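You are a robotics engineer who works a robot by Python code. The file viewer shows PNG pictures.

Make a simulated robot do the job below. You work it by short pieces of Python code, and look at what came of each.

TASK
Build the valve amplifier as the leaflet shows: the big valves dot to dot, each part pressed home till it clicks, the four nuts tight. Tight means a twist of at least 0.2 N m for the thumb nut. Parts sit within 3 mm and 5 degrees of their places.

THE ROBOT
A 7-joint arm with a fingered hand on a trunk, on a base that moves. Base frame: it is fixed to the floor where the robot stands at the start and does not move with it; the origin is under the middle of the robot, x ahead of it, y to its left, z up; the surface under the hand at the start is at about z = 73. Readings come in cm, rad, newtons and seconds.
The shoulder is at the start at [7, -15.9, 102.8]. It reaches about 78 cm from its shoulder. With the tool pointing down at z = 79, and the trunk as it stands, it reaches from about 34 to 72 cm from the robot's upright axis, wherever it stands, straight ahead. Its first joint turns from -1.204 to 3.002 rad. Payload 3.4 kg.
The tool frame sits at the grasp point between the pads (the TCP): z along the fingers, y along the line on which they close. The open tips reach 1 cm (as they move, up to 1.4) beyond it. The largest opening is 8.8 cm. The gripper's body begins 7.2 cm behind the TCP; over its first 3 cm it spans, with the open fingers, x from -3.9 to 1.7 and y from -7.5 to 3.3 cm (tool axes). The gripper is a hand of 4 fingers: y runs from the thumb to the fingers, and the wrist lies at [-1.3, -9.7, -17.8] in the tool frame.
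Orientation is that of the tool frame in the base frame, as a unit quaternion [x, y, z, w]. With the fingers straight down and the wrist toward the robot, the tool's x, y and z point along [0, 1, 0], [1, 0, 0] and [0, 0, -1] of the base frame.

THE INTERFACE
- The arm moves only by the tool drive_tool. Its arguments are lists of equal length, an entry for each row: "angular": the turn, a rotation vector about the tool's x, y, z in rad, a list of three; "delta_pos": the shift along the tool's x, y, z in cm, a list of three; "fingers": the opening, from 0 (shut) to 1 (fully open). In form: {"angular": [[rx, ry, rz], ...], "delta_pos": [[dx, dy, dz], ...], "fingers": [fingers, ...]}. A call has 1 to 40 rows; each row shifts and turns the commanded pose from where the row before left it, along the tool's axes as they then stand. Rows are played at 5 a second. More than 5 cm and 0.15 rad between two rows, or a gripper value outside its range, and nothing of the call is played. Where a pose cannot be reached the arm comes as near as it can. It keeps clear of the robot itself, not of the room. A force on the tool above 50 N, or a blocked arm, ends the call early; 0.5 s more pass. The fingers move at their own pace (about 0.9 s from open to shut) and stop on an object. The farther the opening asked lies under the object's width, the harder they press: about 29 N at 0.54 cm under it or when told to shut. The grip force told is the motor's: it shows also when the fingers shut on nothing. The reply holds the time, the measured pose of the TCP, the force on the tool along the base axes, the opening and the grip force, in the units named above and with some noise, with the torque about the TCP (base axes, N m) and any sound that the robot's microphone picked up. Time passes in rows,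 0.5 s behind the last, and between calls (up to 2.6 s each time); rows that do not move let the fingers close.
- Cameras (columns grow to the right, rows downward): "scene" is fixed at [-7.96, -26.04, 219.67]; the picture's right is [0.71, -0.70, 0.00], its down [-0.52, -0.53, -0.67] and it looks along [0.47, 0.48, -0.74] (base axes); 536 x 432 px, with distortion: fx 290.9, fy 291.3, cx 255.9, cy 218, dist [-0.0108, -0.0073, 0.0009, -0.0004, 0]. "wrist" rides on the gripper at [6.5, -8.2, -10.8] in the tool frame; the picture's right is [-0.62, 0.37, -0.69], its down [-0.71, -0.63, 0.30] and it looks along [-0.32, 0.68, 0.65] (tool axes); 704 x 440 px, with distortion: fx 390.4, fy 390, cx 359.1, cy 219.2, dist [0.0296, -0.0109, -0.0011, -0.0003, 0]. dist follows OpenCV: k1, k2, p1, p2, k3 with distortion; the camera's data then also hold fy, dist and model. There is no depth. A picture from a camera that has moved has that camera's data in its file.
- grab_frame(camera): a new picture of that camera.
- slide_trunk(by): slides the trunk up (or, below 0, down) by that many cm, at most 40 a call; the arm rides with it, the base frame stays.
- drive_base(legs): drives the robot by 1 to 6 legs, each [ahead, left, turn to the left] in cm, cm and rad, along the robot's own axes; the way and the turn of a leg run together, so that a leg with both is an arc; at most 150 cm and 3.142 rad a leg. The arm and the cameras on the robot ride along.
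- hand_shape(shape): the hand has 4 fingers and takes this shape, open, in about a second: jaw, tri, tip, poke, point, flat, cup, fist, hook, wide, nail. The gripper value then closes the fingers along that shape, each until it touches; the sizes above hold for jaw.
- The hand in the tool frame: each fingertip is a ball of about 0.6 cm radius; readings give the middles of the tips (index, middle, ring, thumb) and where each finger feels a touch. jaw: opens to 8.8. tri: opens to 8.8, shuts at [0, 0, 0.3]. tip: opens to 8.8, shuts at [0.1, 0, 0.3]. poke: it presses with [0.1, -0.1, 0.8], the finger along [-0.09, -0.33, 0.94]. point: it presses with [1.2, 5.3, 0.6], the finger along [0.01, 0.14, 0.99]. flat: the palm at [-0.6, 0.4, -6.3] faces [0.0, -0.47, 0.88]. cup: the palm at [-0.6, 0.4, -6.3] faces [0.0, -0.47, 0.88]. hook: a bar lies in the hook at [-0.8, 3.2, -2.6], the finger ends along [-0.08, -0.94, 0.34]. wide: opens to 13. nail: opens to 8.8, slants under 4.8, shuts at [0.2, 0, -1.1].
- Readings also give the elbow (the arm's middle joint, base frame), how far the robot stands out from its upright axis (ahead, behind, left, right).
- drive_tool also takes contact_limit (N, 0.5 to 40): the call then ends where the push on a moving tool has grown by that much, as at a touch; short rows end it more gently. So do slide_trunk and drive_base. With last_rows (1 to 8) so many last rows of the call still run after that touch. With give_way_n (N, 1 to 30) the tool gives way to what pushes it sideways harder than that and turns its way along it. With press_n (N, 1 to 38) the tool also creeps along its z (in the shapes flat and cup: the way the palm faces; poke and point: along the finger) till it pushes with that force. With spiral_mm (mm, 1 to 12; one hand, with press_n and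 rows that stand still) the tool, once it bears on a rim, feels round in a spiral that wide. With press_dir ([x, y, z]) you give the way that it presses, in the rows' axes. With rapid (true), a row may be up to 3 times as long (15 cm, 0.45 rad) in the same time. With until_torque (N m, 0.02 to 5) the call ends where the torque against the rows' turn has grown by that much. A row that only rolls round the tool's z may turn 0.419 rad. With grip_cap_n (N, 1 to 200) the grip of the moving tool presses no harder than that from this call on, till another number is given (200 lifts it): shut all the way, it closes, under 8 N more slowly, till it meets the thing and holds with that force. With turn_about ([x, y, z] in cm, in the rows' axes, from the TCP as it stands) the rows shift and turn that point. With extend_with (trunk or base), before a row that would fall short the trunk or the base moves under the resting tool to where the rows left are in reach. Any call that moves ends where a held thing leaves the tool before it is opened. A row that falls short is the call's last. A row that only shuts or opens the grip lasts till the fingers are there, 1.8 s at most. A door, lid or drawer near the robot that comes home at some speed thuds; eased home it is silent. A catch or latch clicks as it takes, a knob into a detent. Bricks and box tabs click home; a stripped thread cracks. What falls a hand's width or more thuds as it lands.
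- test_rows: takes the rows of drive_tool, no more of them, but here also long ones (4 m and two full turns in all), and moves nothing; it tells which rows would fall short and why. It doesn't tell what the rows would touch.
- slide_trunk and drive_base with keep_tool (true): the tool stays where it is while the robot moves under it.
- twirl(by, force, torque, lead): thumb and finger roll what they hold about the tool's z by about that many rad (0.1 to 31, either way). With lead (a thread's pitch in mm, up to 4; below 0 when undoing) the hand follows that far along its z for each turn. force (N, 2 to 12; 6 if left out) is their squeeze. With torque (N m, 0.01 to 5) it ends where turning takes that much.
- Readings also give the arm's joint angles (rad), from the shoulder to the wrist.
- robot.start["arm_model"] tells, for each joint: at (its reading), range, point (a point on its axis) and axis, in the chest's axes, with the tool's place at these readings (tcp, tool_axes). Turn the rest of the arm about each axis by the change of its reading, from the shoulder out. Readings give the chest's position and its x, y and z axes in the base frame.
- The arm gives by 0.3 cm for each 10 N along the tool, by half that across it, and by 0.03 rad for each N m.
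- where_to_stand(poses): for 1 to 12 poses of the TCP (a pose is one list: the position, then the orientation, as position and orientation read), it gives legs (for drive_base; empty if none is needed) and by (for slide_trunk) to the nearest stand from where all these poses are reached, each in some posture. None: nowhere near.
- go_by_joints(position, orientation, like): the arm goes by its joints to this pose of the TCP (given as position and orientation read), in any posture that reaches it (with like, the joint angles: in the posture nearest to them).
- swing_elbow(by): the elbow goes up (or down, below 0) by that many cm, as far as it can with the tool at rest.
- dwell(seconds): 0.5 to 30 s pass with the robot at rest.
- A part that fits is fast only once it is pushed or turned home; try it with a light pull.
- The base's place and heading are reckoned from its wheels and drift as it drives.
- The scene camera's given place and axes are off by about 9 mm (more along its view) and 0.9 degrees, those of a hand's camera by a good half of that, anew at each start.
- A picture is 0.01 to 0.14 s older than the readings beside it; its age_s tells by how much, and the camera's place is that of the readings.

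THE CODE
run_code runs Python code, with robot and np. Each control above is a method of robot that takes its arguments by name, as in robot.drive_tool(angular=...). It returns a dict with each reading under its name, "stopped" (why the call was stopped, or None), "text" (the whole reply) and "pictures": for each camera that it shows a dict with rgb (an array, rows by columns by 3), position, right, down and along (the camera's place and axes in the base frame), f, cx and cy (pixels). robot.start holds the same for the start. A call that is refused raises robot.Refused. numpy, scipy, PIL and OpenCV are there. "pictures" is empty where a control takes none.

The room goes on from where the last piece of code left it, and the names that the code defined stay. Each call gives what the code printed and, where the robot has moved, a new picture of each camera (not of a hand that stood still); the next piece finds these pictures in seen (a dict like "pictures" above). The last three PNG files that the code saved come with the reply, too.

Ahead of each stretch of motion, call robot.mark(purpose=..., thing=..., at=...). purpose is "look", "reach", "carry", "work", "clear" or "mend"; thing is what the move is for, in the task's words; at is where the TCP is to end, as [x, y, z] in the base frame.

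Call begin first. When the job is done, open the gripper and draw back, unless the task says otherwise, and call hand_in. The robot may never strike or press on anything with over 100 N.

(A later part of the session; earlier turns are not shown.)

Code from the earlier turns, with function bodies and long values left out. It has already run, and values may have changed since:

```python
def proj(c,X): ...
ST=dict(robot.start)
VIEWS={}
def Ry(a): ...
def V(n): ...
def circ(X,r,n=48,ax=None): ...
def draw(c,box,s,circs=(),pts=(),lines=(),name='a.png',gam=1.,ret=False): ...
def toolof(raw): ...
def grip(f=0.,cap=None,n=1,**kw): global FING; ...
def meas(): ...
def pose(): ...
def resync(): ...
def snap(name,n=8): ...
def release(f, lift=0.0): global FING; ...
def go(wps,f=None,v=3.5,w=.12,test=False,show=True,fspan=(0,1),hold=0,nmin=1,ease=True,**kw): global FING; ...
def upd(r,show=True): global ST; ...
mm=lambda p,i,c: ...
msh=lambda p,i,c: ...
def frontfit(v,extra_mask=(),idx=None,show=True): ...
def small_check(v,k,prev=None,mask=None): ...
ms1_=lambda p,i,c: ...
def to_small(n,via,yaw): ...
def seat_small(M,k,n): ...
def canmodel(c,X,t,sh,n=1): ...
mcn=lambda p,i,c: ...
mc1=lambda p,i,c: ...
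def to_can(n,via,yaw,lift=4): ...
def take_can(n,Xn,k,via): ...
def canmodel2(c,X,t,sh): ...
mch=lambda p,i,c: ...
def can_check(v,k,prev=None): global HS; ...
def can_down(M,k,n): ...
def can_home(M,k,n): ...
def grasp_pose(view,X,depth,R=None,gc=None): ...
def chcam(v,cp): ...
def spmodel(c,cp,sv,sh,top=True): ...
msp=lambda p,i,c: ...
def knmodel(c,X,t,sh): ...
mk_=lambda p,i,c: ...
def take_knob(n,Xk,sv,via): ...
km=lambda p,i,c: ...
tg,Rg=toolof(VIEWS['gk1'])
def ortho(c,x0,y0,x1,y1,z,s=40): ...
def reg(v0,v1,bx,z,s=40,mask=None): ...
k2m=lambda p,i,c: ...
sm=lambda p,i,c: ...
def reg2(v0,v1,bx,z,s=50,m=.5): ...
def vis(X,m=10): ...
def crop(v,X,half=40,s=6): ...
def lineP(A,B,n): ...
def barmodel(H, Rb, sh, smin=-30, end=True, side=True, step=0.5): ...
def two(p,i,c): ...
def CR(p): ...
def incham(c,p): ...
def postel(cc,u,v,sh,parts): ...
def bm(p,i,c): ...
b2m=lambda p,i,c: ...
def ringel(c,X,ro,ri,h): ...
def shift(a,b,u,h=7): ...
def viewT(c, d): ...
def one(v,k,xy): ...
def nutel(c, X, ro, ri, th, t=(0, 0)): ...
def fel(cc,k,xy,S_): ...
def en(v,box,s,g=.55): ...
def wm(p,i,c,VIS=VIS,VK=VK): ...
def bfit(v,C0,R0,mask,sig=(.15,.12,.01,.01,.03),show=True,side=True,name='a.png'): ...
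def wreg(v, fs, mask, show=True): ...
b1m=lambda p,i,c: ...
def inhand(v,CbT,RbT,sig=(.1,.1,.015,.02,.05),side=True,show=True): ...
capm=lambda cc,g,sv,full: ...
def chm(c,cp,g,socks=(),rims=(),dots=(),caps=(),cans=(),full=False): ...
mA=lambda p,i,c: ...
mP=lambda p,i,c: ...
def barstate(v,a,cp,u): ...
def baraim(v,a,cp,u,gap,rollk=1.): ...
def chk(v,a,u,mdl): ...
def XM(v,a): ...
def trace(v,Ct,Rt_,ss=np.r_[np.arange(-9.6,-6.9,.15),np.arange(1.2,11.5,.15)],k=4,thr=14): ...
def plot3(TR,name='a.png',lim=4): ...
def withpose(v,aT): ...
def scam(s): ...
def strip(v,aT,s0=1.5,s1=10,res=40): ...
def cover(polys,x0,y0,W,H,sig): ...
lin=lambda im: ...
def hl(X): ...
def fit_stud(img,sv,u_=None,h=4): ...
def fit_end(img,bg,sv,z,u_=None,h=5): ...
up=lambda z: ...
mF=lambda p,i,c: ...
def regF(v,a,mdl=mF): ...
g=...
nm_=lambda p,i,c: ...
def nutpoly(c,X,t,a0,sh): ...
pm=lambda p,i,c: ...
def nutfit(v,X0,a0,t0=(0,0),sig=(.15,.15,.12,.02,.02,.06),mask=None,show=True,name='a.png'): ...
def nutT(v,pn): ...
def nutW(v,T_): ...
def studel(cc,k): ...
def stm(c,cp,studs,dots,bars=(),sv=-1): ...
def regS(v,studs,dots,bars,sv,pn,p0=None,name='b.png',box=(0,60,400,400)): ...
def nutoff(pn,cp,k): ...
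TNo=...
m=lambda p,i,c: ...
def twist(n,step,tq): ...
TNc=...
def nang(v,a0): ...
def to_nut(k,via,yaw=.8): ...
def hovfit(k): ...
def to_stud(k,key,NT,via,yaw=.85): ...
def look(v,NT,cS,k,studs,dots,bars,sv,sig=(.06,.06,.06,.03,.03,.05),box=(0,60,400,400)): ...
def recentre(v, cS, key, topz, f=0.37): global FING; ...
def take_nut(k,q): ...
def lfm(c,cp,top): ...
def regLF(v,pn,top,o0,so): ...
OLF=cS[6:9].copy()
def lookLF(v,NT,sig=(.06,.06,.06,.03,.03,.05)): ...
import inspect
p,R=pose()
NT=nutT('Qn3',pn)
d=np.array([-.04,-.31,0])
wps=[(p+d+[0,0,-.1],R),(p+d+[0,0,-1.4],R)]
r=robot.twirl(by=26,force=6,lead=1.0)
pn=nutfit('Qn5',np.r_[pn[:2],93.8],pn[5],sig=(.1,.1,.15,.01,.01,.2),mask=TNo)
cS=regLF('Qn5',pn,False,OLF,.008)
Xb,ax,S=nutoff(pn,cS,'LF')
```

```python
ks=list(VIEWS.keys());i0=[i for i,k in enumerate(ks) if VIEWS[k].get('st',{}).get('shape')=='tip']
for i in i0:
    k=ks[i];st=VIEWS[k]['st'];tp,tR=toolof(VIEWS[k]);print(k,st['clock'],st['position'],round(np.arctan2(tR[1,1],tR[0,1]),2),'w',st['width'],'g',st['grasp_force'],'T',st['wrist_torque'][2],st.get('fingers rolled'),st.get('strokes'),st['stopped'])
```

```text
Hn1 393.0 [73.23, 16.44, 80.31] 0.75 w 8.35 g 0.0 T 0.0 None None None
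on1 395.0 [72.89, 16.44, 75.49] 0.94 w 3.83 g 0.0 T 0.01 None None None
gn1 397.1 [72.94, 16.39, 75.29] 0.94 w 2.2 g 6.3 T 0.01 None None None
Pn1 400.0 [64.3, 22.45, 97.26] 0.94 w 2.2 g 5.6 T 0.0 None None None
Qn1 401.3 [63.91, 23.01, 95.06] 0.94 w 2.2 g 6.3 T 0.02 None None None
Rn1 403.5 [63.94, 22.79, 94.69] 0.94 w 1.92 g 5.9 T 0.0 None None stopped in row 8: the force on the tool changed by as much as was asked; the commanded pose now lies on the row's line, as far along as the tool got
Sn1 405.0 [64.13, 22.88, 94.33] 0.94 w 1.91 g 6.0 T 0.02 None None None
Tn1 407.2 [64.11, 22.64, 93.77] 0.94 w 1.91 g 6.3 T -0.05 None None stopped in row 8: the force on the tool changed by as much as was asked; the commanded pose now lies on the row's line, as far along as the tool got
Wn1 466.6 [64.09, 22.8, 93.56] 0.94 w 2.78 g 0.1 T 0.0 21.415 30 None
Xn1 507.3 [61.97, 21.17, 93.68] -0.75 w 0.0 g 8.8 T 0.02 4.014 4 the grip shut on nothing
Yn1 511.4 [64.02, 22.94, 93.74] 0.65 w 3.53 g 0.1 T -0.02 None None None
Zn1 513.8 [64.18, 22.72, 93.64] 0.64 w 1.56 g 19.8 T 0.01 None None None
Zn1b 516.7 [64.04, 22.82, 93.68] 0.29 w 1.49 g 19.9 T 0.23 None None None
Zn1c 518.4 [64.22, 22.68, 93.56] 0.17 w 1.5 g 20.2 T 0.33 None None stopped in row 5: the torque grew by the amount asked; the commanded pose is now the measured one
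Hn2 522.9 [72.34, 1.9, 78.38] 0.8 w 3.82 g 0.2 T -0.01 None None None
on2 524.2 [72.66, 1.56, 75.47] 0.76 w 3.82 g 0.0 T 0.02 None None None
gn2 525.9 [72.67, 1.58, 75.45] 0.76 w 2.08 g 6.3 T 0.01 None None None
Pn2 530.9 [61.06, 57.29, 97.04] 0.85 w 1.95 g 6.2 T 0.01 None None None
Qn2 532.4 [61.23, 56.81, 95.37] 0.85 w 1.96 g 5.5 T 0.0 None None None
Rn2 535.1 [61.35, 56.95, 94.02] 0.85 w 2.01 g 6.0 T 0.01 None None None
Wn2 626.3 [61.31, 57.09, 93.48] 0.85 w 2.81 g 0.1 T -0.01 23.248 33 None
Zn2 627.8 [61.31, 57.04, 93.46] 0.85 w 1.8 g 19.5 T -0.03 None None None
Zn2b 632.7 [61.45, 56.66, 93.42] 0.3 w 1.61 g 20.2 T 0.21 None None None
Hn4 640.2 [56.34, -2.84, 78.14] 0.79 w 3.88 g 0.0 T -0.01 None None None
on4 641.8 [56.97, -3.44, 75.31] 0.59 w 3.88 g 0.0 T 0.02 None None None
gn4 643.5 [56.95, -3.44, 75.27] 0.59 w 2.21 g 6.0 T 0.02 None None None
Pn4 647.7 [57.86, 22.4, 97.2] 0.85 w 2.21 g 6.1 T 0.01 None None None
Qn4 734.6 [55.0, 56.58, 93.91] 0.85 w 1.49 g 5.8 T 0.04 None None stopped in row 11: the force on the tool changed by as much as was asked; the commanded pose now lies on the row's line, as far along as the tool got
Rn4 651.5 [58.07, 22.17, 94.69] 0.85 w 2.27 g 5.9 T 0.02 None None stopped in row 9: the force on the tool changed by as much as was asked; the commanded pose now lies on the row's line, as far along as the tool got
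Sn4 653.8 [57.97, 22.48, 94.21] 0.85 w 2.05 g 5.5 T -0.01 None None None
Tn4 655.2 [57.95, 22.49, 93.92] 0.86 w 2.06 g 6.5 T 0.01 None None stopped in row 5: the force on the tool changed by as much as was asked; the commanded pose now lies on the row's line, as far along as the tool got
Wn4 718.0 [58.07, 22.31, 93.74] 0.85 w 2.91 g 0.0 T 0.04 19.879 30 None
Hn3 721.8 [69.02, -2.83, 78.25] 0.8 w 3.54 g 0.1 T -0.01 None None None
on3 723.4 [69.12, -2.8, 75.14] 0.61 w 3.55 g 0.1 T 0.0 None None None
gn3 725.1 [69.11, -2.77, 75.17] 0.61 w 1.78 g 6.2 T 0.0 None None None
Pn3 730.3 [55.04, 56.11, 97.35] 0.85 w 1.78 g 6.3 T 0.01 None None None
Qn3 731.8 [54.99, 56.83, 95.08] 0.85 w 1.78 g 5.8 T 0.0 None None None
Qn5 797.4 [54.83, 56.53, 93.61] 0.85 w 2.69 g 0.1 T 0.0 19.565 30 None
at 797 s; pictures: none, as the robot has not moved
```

```python
import cv2
from PIL import Image
tiles=[]
for k in ['Wn1','Yn1','Zn1c','Wn2','Zn2b','Wn4','Qn5']:
    tp,tR=toolof(VIEWS[k]);c=V(k)
    yaw=np.arctan2(tR[1,1],tR[0,1])
    best=None
    pf=nutfit(k,tp+tR@[.05,0,-.15],yaw,sig=(.2,.2,.15,.003,.003,.3),mask=TNo if VIEWS[k]['st']['width']>2.5 else TNc,show=False)
    print(k,pf)
    globals().setdefault('NF',{})[k]=pf
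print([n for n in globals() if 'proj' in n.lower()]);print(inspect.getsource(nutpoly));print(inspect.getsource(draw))
```

```text
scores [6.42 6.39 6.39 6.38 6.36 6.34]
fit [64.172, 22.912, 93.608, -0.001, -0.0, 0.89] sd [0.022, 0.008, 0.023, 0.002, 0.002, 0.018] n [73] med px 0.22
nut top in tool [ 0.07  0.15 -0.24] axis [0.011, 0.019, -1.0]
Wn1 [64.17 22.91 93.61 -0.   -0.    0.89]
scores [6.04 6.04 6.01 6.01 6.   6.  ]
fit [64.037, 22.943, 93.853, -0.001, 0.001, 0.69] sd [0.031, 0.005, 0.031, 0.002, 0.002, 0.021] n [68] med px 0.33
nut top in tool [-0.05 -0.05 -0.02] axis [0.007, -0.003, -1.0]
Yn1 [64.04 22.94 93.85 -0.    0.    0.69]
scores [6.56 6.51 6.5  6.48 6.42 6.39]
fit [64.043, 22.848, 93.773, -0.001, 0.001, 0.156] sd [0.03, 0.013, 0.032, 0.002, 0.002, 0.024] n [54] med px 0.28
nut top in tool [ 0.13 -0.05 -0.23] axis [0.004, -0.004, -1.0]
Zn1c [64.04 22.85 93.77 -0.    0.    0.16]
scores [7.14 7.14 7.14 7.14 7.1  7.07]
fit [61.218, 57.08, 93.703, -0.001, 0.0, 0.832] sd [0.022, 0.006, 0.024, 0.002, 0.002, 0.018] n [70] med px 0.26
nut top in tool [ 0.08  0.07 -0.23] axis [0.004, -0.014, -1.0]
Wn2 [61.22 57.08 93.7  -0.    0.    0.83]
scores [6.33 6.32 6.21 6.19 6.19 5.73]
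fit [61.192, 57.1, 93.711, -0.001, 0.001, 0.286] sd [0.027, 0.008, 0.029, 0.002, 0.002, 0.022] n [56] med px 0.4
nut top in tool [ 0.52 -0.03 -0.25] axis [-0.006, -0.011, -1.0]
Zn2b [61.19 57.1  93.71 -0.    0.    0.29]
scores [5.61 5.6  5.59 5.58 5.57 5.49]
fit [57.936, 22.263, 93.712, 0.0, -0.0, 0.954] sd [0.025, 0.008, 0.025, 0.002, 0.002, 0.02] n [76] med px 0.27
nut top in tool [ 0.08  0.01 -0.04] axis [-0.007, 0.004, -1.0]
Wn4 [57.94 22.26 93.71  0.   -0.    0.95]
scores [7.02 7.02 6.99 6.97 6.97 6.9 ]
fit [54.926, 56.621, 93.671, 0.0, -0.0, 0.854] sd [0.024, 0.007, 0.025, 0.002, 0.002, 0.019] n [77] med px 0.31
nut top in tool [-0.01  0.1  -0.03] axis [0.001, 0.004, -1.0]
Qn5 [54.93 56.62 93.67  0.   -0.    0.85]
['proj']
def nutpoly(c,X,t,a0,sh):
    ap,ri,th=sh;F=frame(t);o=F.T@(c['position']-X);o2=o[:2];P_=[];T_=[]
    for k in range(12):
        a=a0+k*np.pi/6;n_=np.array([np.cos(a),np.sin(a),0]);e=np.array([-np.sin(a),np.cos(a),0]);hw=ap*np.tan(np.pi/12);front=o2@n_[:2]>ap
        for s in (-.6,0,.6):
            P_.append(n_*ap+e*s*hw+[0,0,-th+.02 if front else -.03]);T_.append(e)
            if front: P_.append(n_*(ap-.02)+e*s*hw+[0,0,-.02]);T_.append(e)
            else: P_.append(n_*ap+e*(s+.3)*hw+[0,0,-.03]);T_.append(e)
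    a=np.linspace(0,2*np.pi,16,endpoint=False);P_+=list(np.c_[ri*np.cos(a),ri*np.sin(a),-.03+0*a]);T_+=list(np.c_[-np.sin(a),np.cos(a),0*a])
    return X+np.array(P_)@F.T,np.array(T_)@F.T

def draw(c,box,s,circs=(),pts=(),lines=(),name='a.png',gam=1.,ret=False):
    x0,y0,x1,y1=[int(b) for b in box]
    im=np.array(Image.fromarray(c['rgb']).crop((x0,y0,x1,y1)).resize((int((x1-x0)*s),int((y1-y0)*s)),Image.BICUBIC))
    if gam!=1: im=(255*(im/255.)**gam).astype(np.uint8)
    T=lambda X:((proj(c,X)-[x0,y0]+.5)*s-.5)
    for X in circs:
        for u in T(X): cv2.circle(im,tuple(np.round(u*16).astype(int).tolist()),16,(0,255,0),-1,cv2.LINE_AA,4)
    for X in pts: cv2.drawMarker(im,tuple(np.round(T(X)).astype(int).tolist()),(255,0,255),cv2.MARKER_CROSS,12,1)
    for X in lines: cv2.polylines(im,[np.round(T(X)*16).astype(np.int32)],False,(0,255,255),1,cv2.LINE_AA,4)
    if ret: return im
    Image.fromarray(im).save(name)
at 797 s; pictures: none, as the robot has not moved
```

```python
tiles=[]
for k in ['Wn1','Yn1','Zn1c','Wn2','Zn2b','Wn4','Qn5']:
    c=V(k);pf=NF[k];u=np.array(proj(c,pf[:3])).ravel()
    s=14;h=12
    M=np.array([[s,0,-s*(u[0]-h)],[0,s,-s*(u[1]-h)]],float)
    im=cv2.warpAffine(c['rgb'],M,(2*h*s,2*h*s),flags=cv2.INTER_CUBIC)
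    im=(255*(im/255.)**.7).astype(np.uint8).copy()
    for dz,col in [(0,(0,255,0)),(.25,(255,0,255))]:
        for X in circ(pf[:3]-[0,0,dz],.29):
            q=(np.array(proj(c,X)).ravel()-u+h)*s;cv2.circle(im,(int(q[0]),int(q[1])),1,col,-1)
    cv2.putText(im,k,(5,25),0,.8,(255,255,255),2);tiles.append(im)
tiles.append(tiles[0]*0)
Image.fromarray(np.vstack([np.hstack(tiles[:4]),np.hstack(tiles[4:])])).save('a.png')
```

```text
at 797 s; pictures: a.png
```

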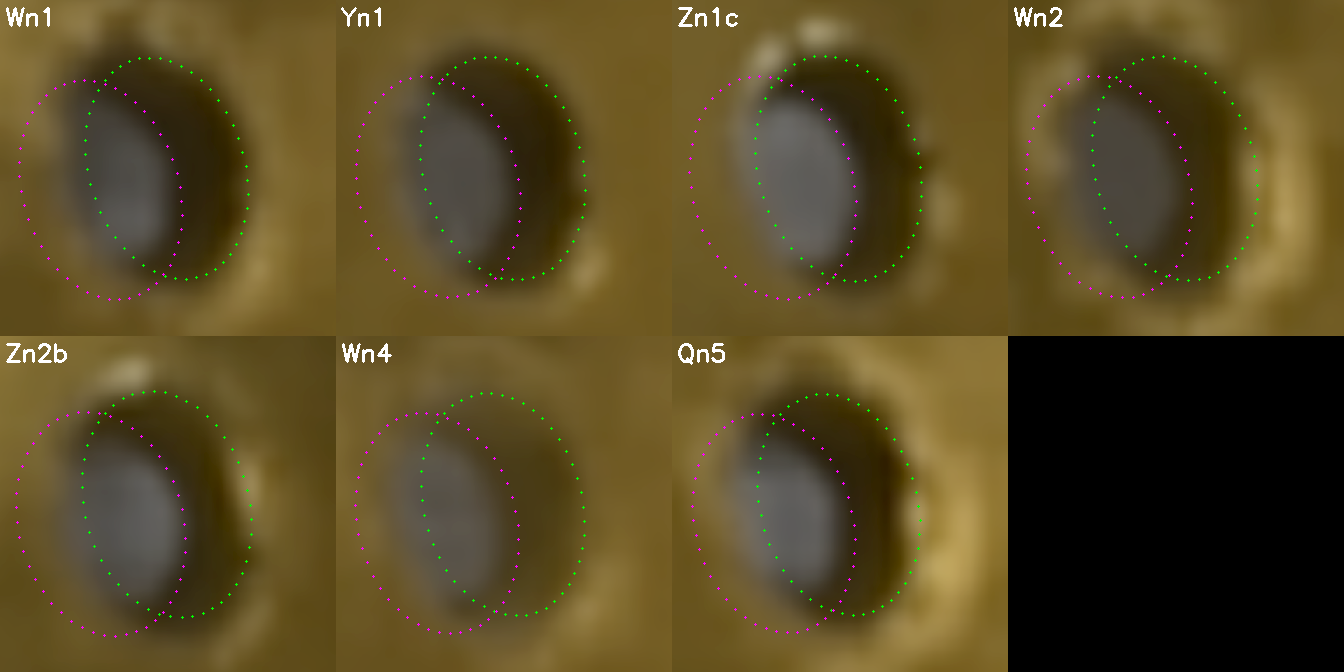

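```python
robot.mark(purpose='work',thing='thumb nut',at=[54.85,56.55,93.55])
r=robot.twirl(by=5,force=6,lead=1.0);upd(r);resync();FING=.34
snap('Qn6')
def bore(keys,name='b.png'):
    tiles=[]
    for k in keys:
        c=V(k);pf=NF[k];u=np.array(proj(c,pf[:3])).ravel();s=14;h=12
        M=np.array([[s,0,-s*(u[0]-h)],[0,s,-s*(u[1]-h)]],float)
        im=cv2.warpAffine(c['rgb'],M,(2*h*s,2*h*s),flags=cv2.INTER_CUBIC);im=(255*(im/255.)**.7).astype(np.uint8).copy()
        for dz,col in [(0,(0,255,0)),(.25,(255,0,255))]:
            for X in circ(pf[:3]-[0,0,dz],.29):
                q=(np.array(proj(c,X)).ravel()-u+h)*s;cv2.circle(im,(int(q[0]),int(q[1])),1,col,-1)
        cv2.putText(im,k,(5,25),0,.8,(255,255,255),2);tiles.append(im)
    Image.fromarray(np.hstack(tiles)).save(name)
tp,tR=toolof(VIEWS['Qn6'])
NF['Qn6']=nutfit('Qn6',NF['Qn5'][:3],.85,sig=(.2,.2,.15,.003,.003,.3),mask=TNo)
bore(['Qn5','Qn6','Wn2','Yn1'])
```

```text
t=841.0 p=[54.94, 56.68, 93.65] F=[0.2, 0.6, 0.8] T=[-0.04, 0.04, 0.01] w=2.92 g=0.1
   > mean force: [0.42, 0.27, -0.32]
   > fingers rolled: 5.009
   > strokes: 7
scores [7.01 7.   7.   7.   6.81 6.72]
fit [54.895, 56.669, 93.784, -0.001, 0.0, 0.65] sd [0.022, 0.017, 0.027, 0.002, 0.002, 0.019] n [72] med px 0.26
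nut top in tool [ 0.03 -0.04 -0.04] axis [0.008, -0.002, -1.0]
at 841 s; pictures: scene, wrist, a.png, b.png
```

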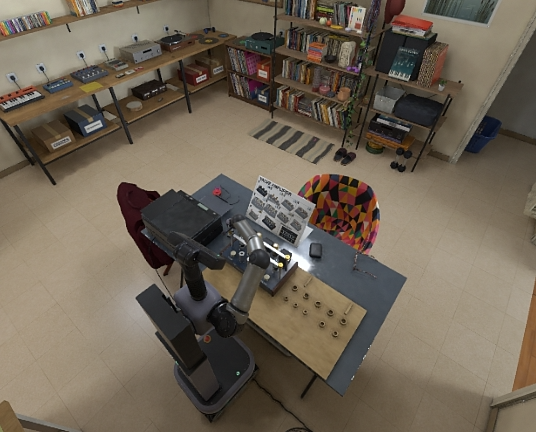

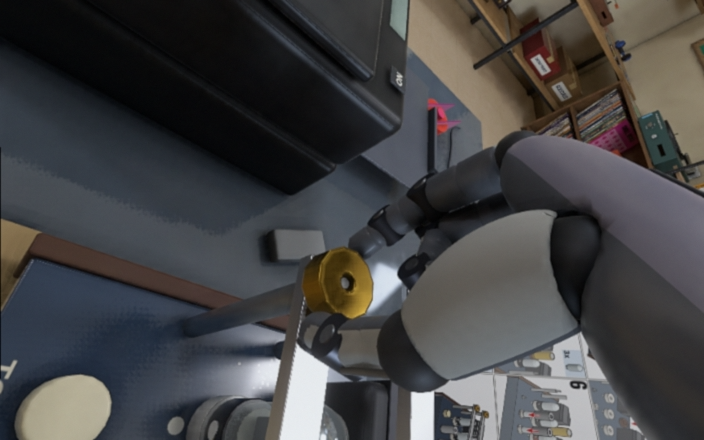

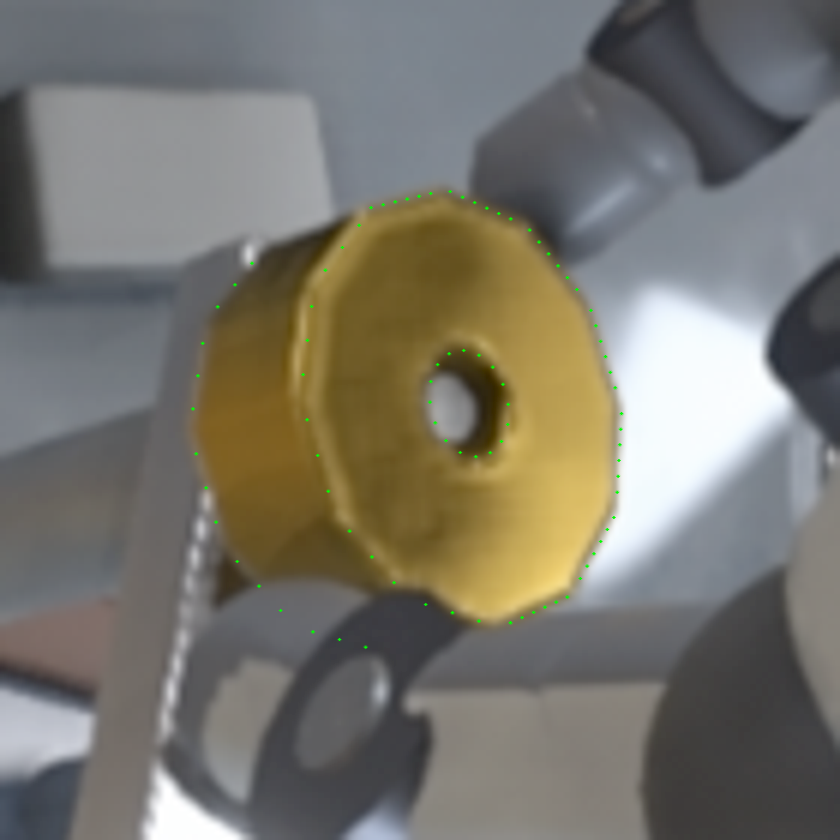

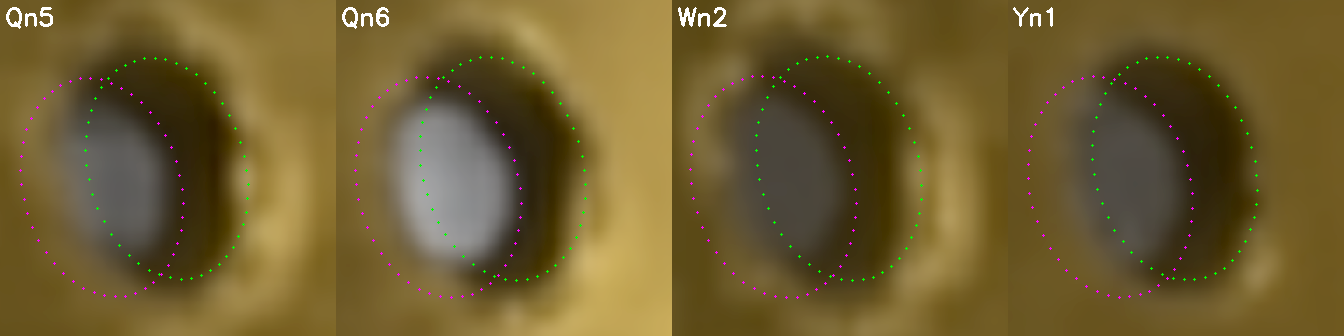

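```python
print(r['text'])
p,R=pose();yaw=np.arctan2(R[1,1],R[0,1]);print(yaw,R[:,2])
print(NF['Qn6'])
N=NF['Qn6'][:3]
def gp(N,yaw,dz=-.22): 
    R=Ry(yaw);return N-R@[-.03,-.1,dz],R
print(gp(N,1.2)[0])
print(go([gp(N,1.2),gp(N,.8),gp(N,.4),gp(N,.2)],test=True))
```

```text
clock: 841.0
position: [54.94, 56.68, 93.65]
orientation: [0.16, 0.987, -0.001, -0.003]
contact_force: [0.2, 0.6, 0.8]
mean force: [0.42, 0.27, -0.32]
wrist_torque: [-0.04, 0.04, 0.01]
width: 2.92
grasp_force: 0.1
shape: tip
fingertips: [[0.14, 2.02, 0.31], [-0.84, -0.33, -3.97], [-2.1, -0.55, -4.67], [0.04, -2.17, 0.21]]
joint angles: [2.169, -0.113, 1.141, 1.326, -0.808, -0.67, -0.058]
elbow: [41.05, 20.92, 117.3]
trunk travel left (down, up): [-65.0, 19.0]
robot x, y, heading: [10.55, 30.86, 0.003]
stands out: [49.0, 25.1, 29.6, 25.9]
chest position: [10.58, 30.89, 102.77]
chest axes: [[1.0, 0.0062, -0.0007], [-0.0062, 1.0, 0.0001], [0.0007, -0.0001, 1.0]]
fingers rolled: 5.009
strokes: 7
1.249385793861856 [-0.01 -0.   -1.  ]
[54.9  56.67 93.78 -0.    0.    0.65]
[54.9  56.77 93.56]
True
at 841 s; pictures: scene, wrist
```

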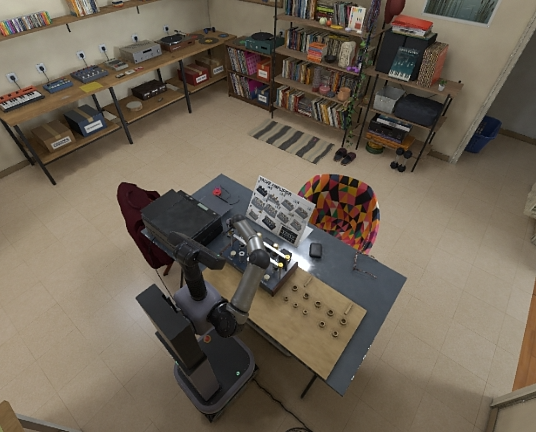

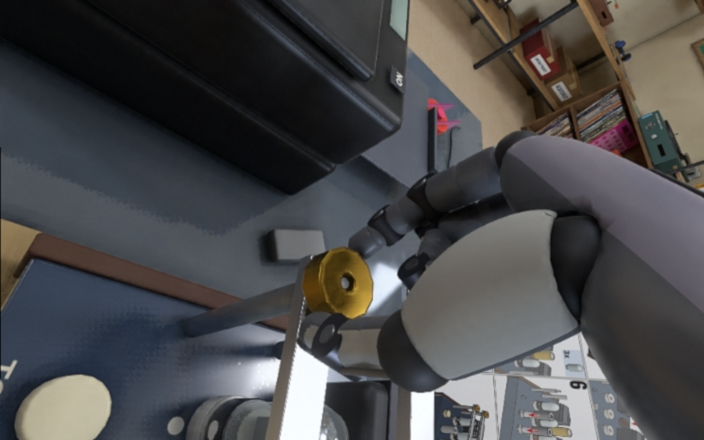

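```python
p,R=pose()
robot.mark(purpose='reach',thing='thumb nut',at=gp(N,1.17)[0].tolist())
go([(p+[0,0,1.3],R)],f=.4,v=.7)
r=robot.hand_shape('tri');upd(r);FING=1.
g,Rg=gp(N,1.17)
wps=[(g+[0,0,.9],Rg),(g,Rg)]
print(go(wps,f=.42,v=.35,test=True))
r=go(wps,f=.42,v=.35,fspan=(0,.5),nmin=6)
print(r['fingertips'])
snap('Tlf0')
```

```text
t=842.3 p=[54.94, 56.66, 94.98] F=[0.5, -0.7, 0.8] T=[-0.01, -0.02, 0.02] w=3.44 g=0.0
   err [ 0.   -0.02  0.03] [ 0. -0.  0.] q [2.183, -0.11, 1.157, 1.311, -0.794, -0.7, -0.066]
Traceback (most recent call last):
  File "code235", line 4, in <module>
    r=robot.hand_shape('tri');upd(r);FING=1.
TypeError: Robot.__getattr__.<locals>.call() takes 0 positional arguments but 1 was given
at 842 s; pictures: scene, wrist
```

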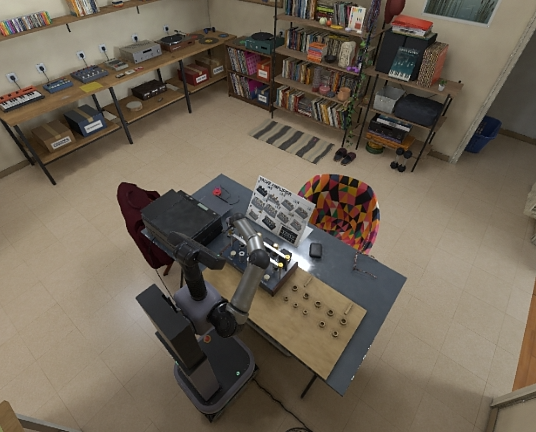

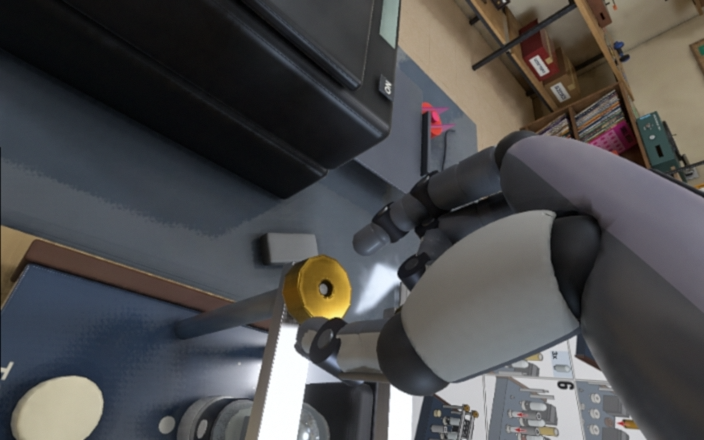

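```python
r=robot.hand_shape(shape='tri');upd(r);FING=1.
g,Rg=gp(N,1.17)
wps=[(g+[0,0,.9],Rg),(g,Rg)]
assert go(wps,f=.42,v=.35,test=True)
r=go(wps,f=.42,v=.35,fspan=(0,.5),nmin=6)
print(r['fingertips'])
snap('Tlf0')
tp,tR=toolof(VIEWS['Tlf0'])
NF['Tlf0']=nutfit('Tlf0',N,.65,sig=(.15,.15,.12,.003,.003,.1),mask=TNo)
```

```text
t=843.2 p=[54.95, 56.65, 94.99] F=[-0.6, -0.7, -0.3] T=[0.05, 0.02, -0.01] w=8.1 g=0.2
t=845.1 p=[54.89, 56.79, 93.67] F=[-0.5, -0.3, 0.0] T=[0.0, 0.01, 0.0] w=3.63 g=0.0
   err [-0.02  0.02  0.11] [0.   0.   0.01] q [2.227, -0.138, 1.091, 1.356, -0.808, -0.618, 0.056]
[[0.68, 2.38, 0.29], [-0.75, 2.36, 0.38], [-2.14, -0.58, -4.56], [0.03, -2.4, 0.24]]
scores [7.39 7.38 7.38 7.38 7.38 7.38]
fit [55.029, 56.727, 93.602, 0.0, -0.001, 0.684] sd [0.024, 0.016, 0.029, 0.002, 0.002, 0.022] n [70] med px 0.41
nut top in tool [-0.17 -0.04  0.03] axis [-0.0, 0.001, -1.0]
at 845 s; pictures: scene, wrist, a.png
```

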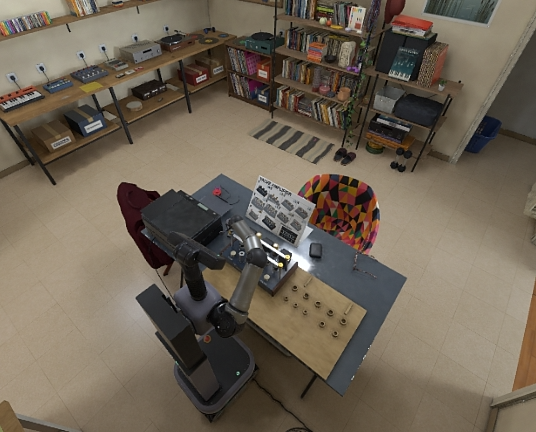

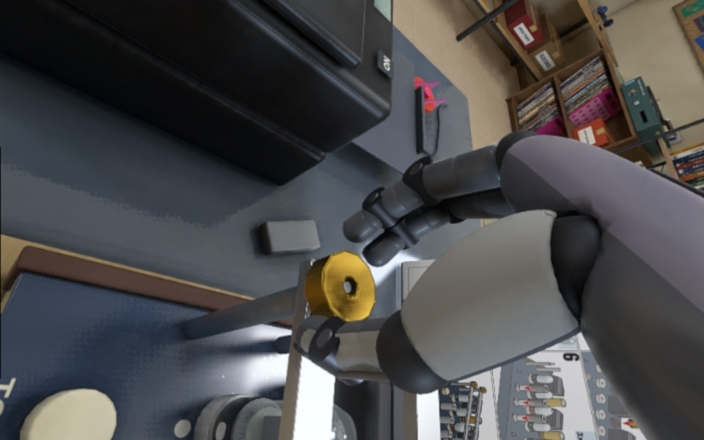

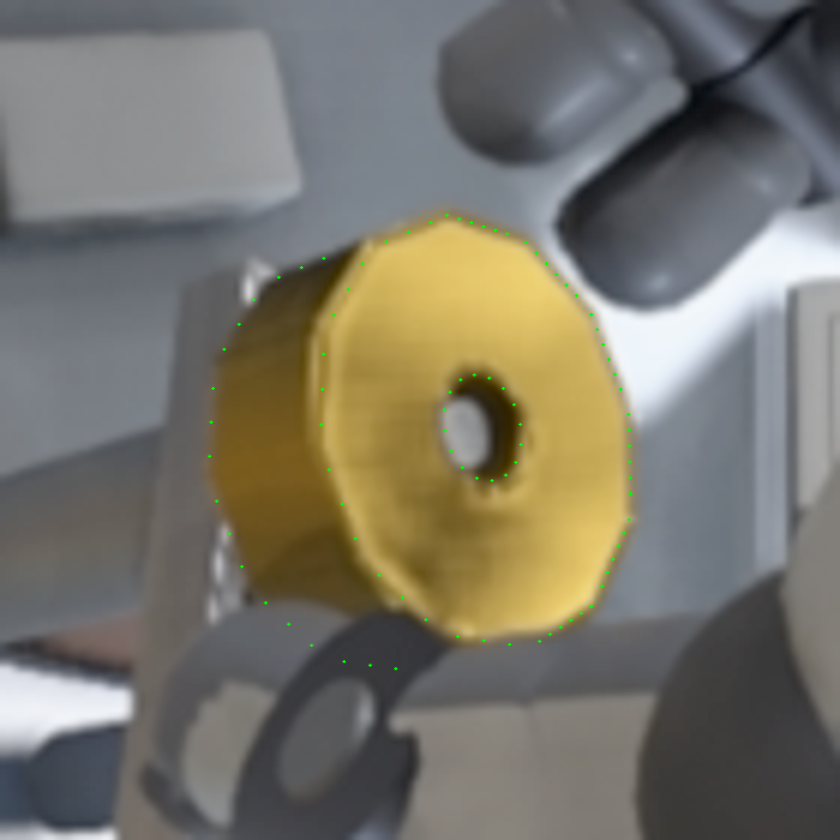

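```python
p,R=pose()
go([(p+R@[-.1,0,.2],R)],f=.36,v=.15,nmin=2,ease=False)
r=grip(0.,cap=22)
if r['grasp_force']<18: r=grip(0.)
print(r.get('touch'))
snap('Tlf1')
tp,tR=toolof(VIEWS['Tlf1'])
NF['Tlf1']=nutfit('Tlf1',np.r_[N[:2],93.72],.66,sig=(.15,.15,.05,.003,.003,.1),mask=TNc)
```

```text
t=846.0 p=[55.01, 56.65, 93.45] F=[0.2, 0.6, -0.2] T=[0.01, 0.0, 0.0] w=3.2 g=0.1
   err [ 0.01 -0.08  0.09] [0.   0.   0.01] q [2.222, -0.14, 1.087, 1.354, -0.81, -0.614, 0.052]
t=847.7 p=[54.98, 56.64, 93.37] F=[0.9, -1.7, 0.5] T=[0.01, -0.05, -0.03] w=1.73 g=17.6
   > mean force: [0.54, -0.02, 0.24]
   > touch: [[0.71, 1.0, 0.36], [-0.54, 0.83, 0.33], -, [0.01, -1.52, 0.22]]
   tips [[0.65, 1.39, 0.32], [-0.82, 1.07, 0.24], [-2.06, -0.62, -5.09], [-0.01, -1.85, 0.24]]
t=848.5 p=[54.96, 56.64, 93.38] F=[2.1, -1.7, -0.9] T=[-0.02, -0.01, 0.0] w=1.68 g=21.7
   > mean force: [1.57, -0.88, 0.11]
   > touch: [[0.65, 1.0, 0.21], [-0.54, 0.83, 0.33], -, [0.02, -1.53, 0.29]]
   tips [[0.58, 1.31, 0.35], [-0.82, 1.07, 0.24], [-2.0, -0.33, -5.54], [-0.11, -1.89, 0.19]]
[[0.65, 1.0, 0.21], [-0.54, 0.83, 0.33], None, [0.02, -1.53, 0.29]]
scores [7.28 7.28 7.28 7.28 7.27 7.25]
fit [54.933, 56.574, 93.665, 0.0, 0.0, 0.659] sd [0.021, 0.015, 0.024, 0.002, 0.002, 0.024] n [51] med px 0.3
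nut top in tool [-0.01 -0.07 -0.3 ] axis [-0.001, 0.0, -1.0]
at 849 s; pictures: scene, wrist, a.png
```

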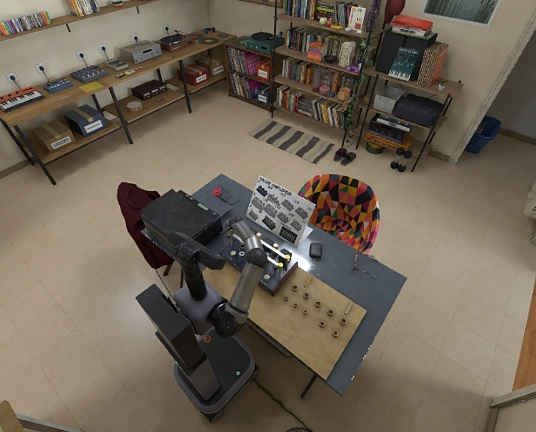

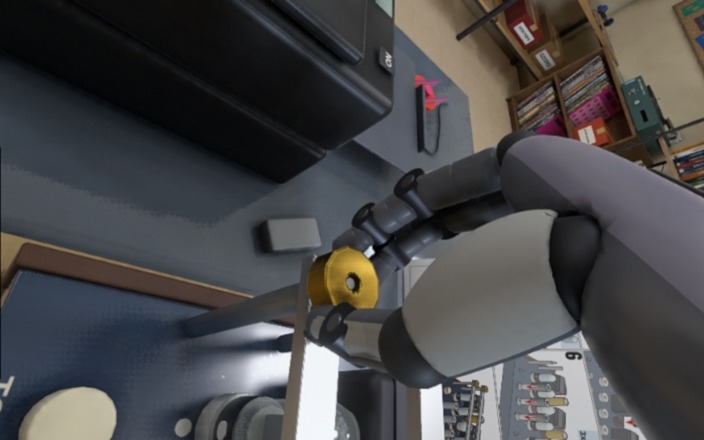

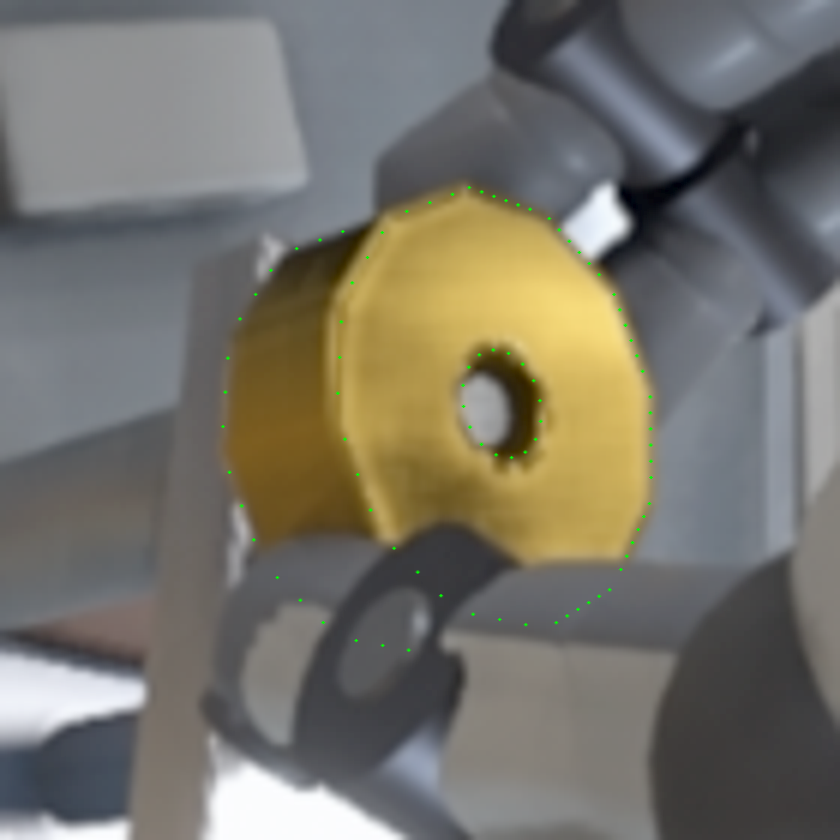

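```python
def twist3(n,step,tq,about=(0,-.15,0)):
    r=robot.drive_tool(angular=[[0,0,step]]*n,delta_pos=[[0,0,0]]*n,fingers=[0]*n,until_torque=tq,turn_about=list(about));upd(r);resync()
    R=meas()[1];print('   yaw',round(np.arctan2(R[1,1],R[0,1]),3),'tips',r['fingertips'],r['joint angles']);return r
robot.mark(purpose='work',thing='thumb nut',at=pose()[0].tolist())
r=twist3(18,.04,.3)
snap('Tlf2')
NF['Tlf2']=nutfit('Tlf2',NF['Tlf1'][:3],.66-.2,sig=(.15,.15,.05,.003,.003,.2),mask=TNc)
```

```text
t=856.2 p=[55.42, 55.91, 93.36] F=[1.9, -12.0, -1.4] T=[0.02, -0.08, 0.13] w=1.29 g=21.8
   > touch: [[0.56, 0.99, 0.27], [-0.43, 0.38, 0.16], -, [0.01, -1.33, 0.09]]
   yaw 0.446 tips [[0.58, 1.31, 0.35], [-0.68, 0.62, 0.2], [-2.0, -0.33, -5.54], [-0.2, -1.58, 0.16]] [2.224, -0.206, 1.206, 1.412, -1.463, -0.953, 1.225]
scores [6.19 6.18 6.18 6.17 6.09 6.  ]
fit [55.004, 56.626, 93.706, -0.001, 0.0, 0.586] sd [0.022, 0.005, 0.022, 0.002, 0.002, 0.022] n [60] med px 0.26
nut top in tool [ 0.61 -0.12 -0.2 ] axis [-0.003, 0.003, -1.0]
at 856 s; pictures: scene, wrist, a.png
```

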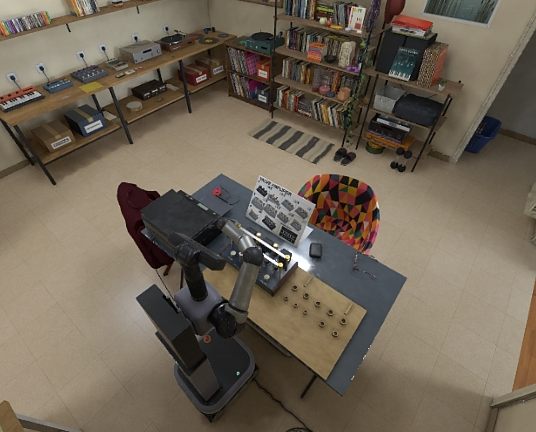

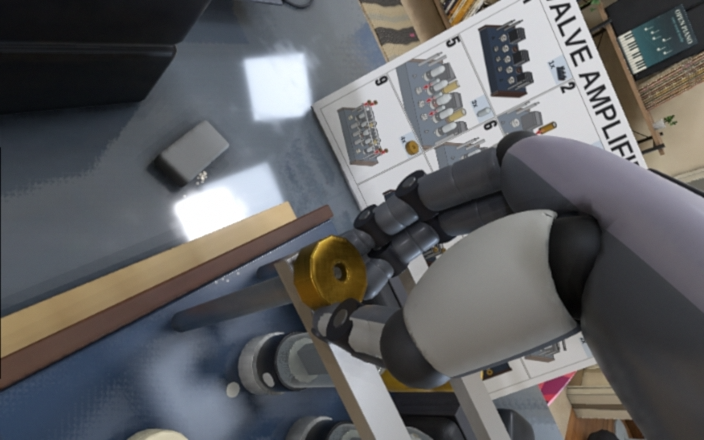

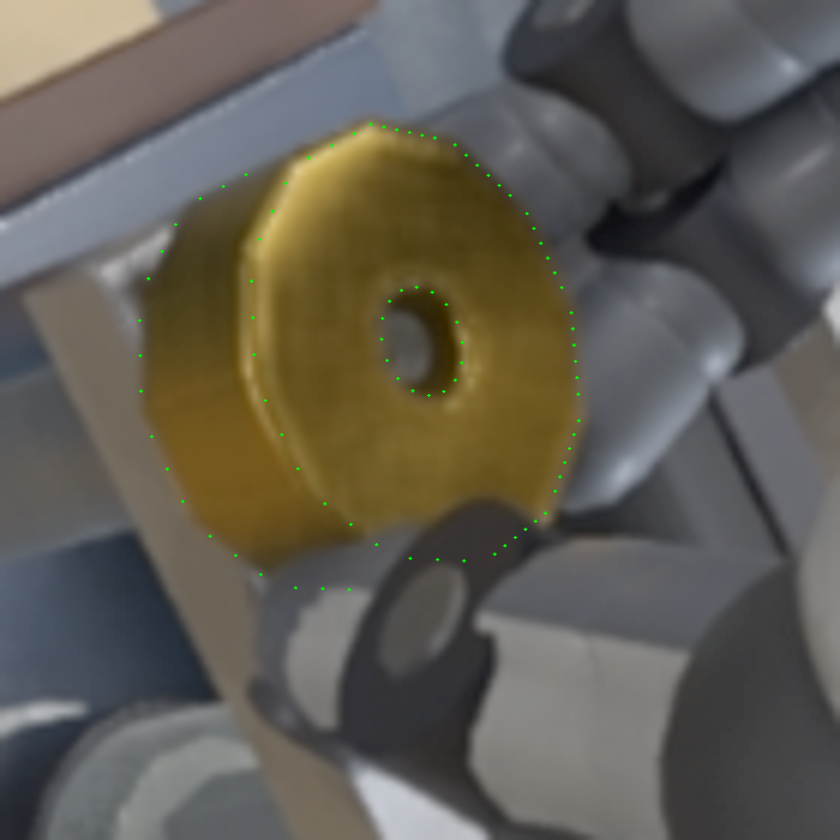

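```python
def tnut(k,pf=None,st=None):
    st=VIEWS[k]['st'] if st is None else st;tp,tR=toolof(VIEWS[k]);pf=NF[k] if pf is None else pf
    F=np.array(st.get('mean force',st['contact_force']));T=np.array(st['wrist_torque']);d=(tp-pf[:3])/100
    print(k,'F',F,'Ftool',tR.T@F,'T',T,'nut in tool',tR.T@(pf[:3]-tp),'T about nut %.3f'%(T[2]+np.cross(d,F)[2]),'g',st['grasp_force'],'tips',st['fingertips'],st.get('touch'))
for k in ['Zn1','Zn1b','Zn2']:
    tp,tR=toolof(VIEWS[k]);NF[k]=nutfit(k,tp+tR@[.1,0,-.2],np.arctan2(tR[1,1],tR[0,1]),sig=(.3,.2,.1,.003,.003,.3),mask=TNc,show=False)
for k in ['Zn1','Zn1b','Zn1c','Zn2','Zn2b','Tlf1','Tlf2']: tnut(k);print('   ang',NF[k][5]%.5236)
print(ST['text'])
print(robot.start['arm_model'])
```

```text
scores [5.91 5.89 5.86 5.82 5.82 5.81]
fit [64.218, 22.874, 93.706, -0.001, 0.001, 1.215] sd [0.035, 0.006, 0.034, 0.002, 0.002, 0.028] n [51] med px 0.32
nut top in tool [ 0.03  0.1  -0.2 ] axis [0.007, -0.001, -1.0]
scores [6.44 6.44 6.42 6.4  6.37 6.36]
fit [64.171, 22.916, 93.794, -0.001, 0.001, 0.18] sd [0.033, 0.01, 0.032, 0.002, 0.002, 0.024] n [54] med px 0.23
nut top in tool [ 0.01  0.02 -0.22] axis [0.006, -0.001, -1.0]
scores [7.04 7.   6.98 6.98 6.91 6.9 ]
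fit [61.019, 57.313, 93.718, -0.001, -0.0, 0.837] sd [0.027, 0.01, 0.029, 0.002, 0.002, 0.023] n [52] med px 0.26
nut top in tool [ 0.13  0.11 -0.26] axis [0.006, -0.014, -1.0]
Zn1 F [1.25 0.84 0.09] Ftool [-0.08  1.5  -0.09] T [ 0.02 -0.02  0.01] nut in tool [ 0.03  0.1  -0.2 ] T about nut 0.010 g 19.8 tips [[-0.01, 1.59, 0.43], [-0.66, -0.19, -4.55], [-2.09, -0.6, -5.1], [-0.01, -1.6, 0.2]] [[0.02, 1.23, 0.39], None, None, [-0.01, -1.18, 0.24]]
   ang 0.16789977095000608
Zn1b F [1.8 5.1 0.9] Ftool [ 4.38  3.17 -0.88] T [ 0.03 -0.07  0.23] nut in tool [ 0.01  0.02 -0.22] T about nut 0.229 g 19.9 tips [[0.2, 1.5, 0.44], [-0.66, -0.27, -4.93], [-2.08, -0.27, -5.44], [-0.29, -1.59, 0.19]] [[0.09, 1.31, 0.37], None, None, [-0.18, -1.16, 0.21]]
   ang 0.17959815824170622
Zn1c F [2.2 0.5 0.1] Ftool [ 0.12  2.25 -0.11] T [ 0.06 -0.04  0.33] nut in tool [ 0.13 -0.05 -0.23] T about nut 0.333 g 20.2 tips [[0.2, 1.5, 0.44], [-0.66, -0.27, -4.93], [-2.08, -0.27, -5.44], [-0.08, -1.58, 0.22]] [[0.15, 1.26, 0.39], None, None, [0.03, -1.33, 0.22]]
   ang 0.1557980296501234
Zn2 F [-0.56 -0.74  0.09] Ftool [-0.06 -0.93 -0.08] T [ 0.01 -0.01 -0.03] nut in tool [ 0.13  0.11 -0.26] T about nut -0.031 g 19.5 tips [[0.16, 1.48, 0.35], [-0.68, -0.29, -4.7], [-2.07, -0.56, -5.22], [-0.07, -1.53, 0.33]] [[0.0, 1.31, 0.25], None, None, [0.01, -1.2, 0.36]]
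   ang 0.31385326219155774
Zn2b F [ 1.4 -6.6 -0.5] Ftool [-6.72 -0.59  0.55] T [ 0.03 -0.03  0.21] nut in tool [ 0.52 -0.03 -0.25] T about nut 0.205 g 20.2 tips [[0.01, 1.23, 0.27], [-0.62, -0.16, -4.92], [-2.19, -0.29, -5.66], [-0.35, -1.46, 0.15]] [[0.04, 1.02, 0.22], None, None, [-0.13, -1.21, 0.2]]
   ang 0.2856952130934362
Tlf1 F [ 1.57 -0.88  0.11] Ftool [-1.79 -0.2  -0.11] T [-0.02 -0.01  0.  ] nut in tool [-0.01 -0.07 -0.3 ] T about nut -0.001 g 21.7 tips [[0.58, 1.31, 0.35], [-0.82, 1.07, 0.24], [-2.0, -0.33, -5.54], [-0.11, -1.89, 0.19]] [[0.65, 1.0, 0.21], [-0.54, 0.83, 0.33], None, [0.02, -1.53, 0.29]]
   ang 0.1352395290742514
Tlf2 F [  1.9 -12.   -1.4] Ftool [-11.63  -3.51   1.43] T [ 0.02 -0.08  0.13] nut in tool [ 0.61 -0.12 -0.2 ] T about nut 0.095 g 21.8 tips [[0.58, 1.31, 0.35], [-0.68, 0.62, 0.2], [-2.0, -0.33, -5.54], [-0.2, -1.58, 0.16]] [[0.56, 0.99, 0.27], [-0.43, 0.38, 0.16], None, [0.01, -1.33, 0.09]]
   ang 0.06200304107642174
clock: 856.2
position: [55.42, 55.91, 93.36]
orientation: [0.533, 0.846, 0.0, 0.002]
contact_force: [1.9, -12.0, -1.4]
wrist_torque: [0.02, -0.08, 0.13]
width: 1.29
grasp_force: 21.8
shape: tri
fingertips: [[0.58, 1.31, 0.35], [-0.68, 0.62, 0.2], [-2.0, -0.33, -5.54], [-0.2, -1.58, 0.16]]
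touch: [[0.56, 0.99, 0.27], [-0.43, 0.38, 0.16], -, [0.01, -1.33, 0.09]]
joint angles: [2.224, -0.206, 1.206, 1.412, -1.463, -0.953, 1.225]
elbow: [39.46, 23.1, 118.21]
joints allow a turn about the tool's z of: [0.175, -1.745]
trunk travel left (down, up): [-65.0, 19.0]
robot x, y, heading: [10.54, 30.86, 0.002]
stands out: [49.3, 25.1, 28.5, 26.0]
chest position: [10.74, 30.64, 102.67]
chest axes: [[1.0, 0.0061, -0.0012], [-0.0061, 1.0, 0.0025], [0.0012, -0.0025, 1.0]]
{'at': [2.45899, 0.0466, 1.43484, 1.40516, 1.83085, 1.49138, -1.81008], 'range': [[-1.15192, 2.96706], [-0.40143, 2.56563], [-2.56563, 2.56563], [0.03491, 2.51327], [-2.86234, 2.86234], [-2.00713, 2.00713], [-3.00197, 3.00197]], 'point': [[6.95, -9.18, 0.03], [6.95, -15.85, 0.04], [12.24, -16.23, 6.54], [24.95, -14.32, 21.58], [28.87, -5.85, 24.53], [33.57, 13.39, 26.09], [36.88, 13.39, 21.7]], 'axis': [[0.0, -1.0, 0.0003], [0.7762, -0.0002, -0.6304], [0.6298, -0.0464, 0.7754], [-0.7651, 0.1357, 0.6295], [0.2364, 0.9685, 0.0786], [-0.7756, 0.2368, -0.5851], [0.6022, -0.0003, -0.7983]], 'slides': [False, False, False, False, False, False, False], 'tcp': [43.27, 14.65, 8.31], 'tool_axes': [[0.0, 1.0, -0.0004], [1.0, 0.0, 0.0005], [0.0005, -0.0004, -1.0]]}
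at 856 s; pictures: none, as the robot has not moved
```

```python
robot.mark(purpose='mend',thing='thumb nut',at=[55.0,56.65,93.4])
r=release(.45)
print(r['fingertips'])
snap('Tlf3')
NF['Tlf3']=nutfit('Tlf3',NF['Tlf2'][:3],.586,sig=(.2,.2,.06,.003,.003,.1),mask=TNo)
print(meas()[0])
```

```text
t=858.5 p=[55.39, 56.19, 93.29] F=[0.1, -0.1, 0.0] T=[0.03, 0.0, -0.02] w=3.97 g=0.1
   > mean force: [-0.57, -2.1, -0.32]
[[0.68, 2.56, 0.29], [-0.69, 2.49, 0.29], [-2.19, -0.61, -4.74], [0.02, -2.71, 0.31]]
scores [6.71 6.7  6.7  6.7  6.69 6.69]
fit [54.948, 56.561, 93.772, -0.001, 0.001, 0.57] sd [0.019, 0.005, 0.019, 0.002, 0.002, 0.017] n [78] med px 0.31
nut top in tool [ 0.57 -0.28 -0.47] axis [-0.002, 0.003, -1.0]
[55.39 56.19 93.29]
at 858 s; pictures: scene, wrist, a.png
```

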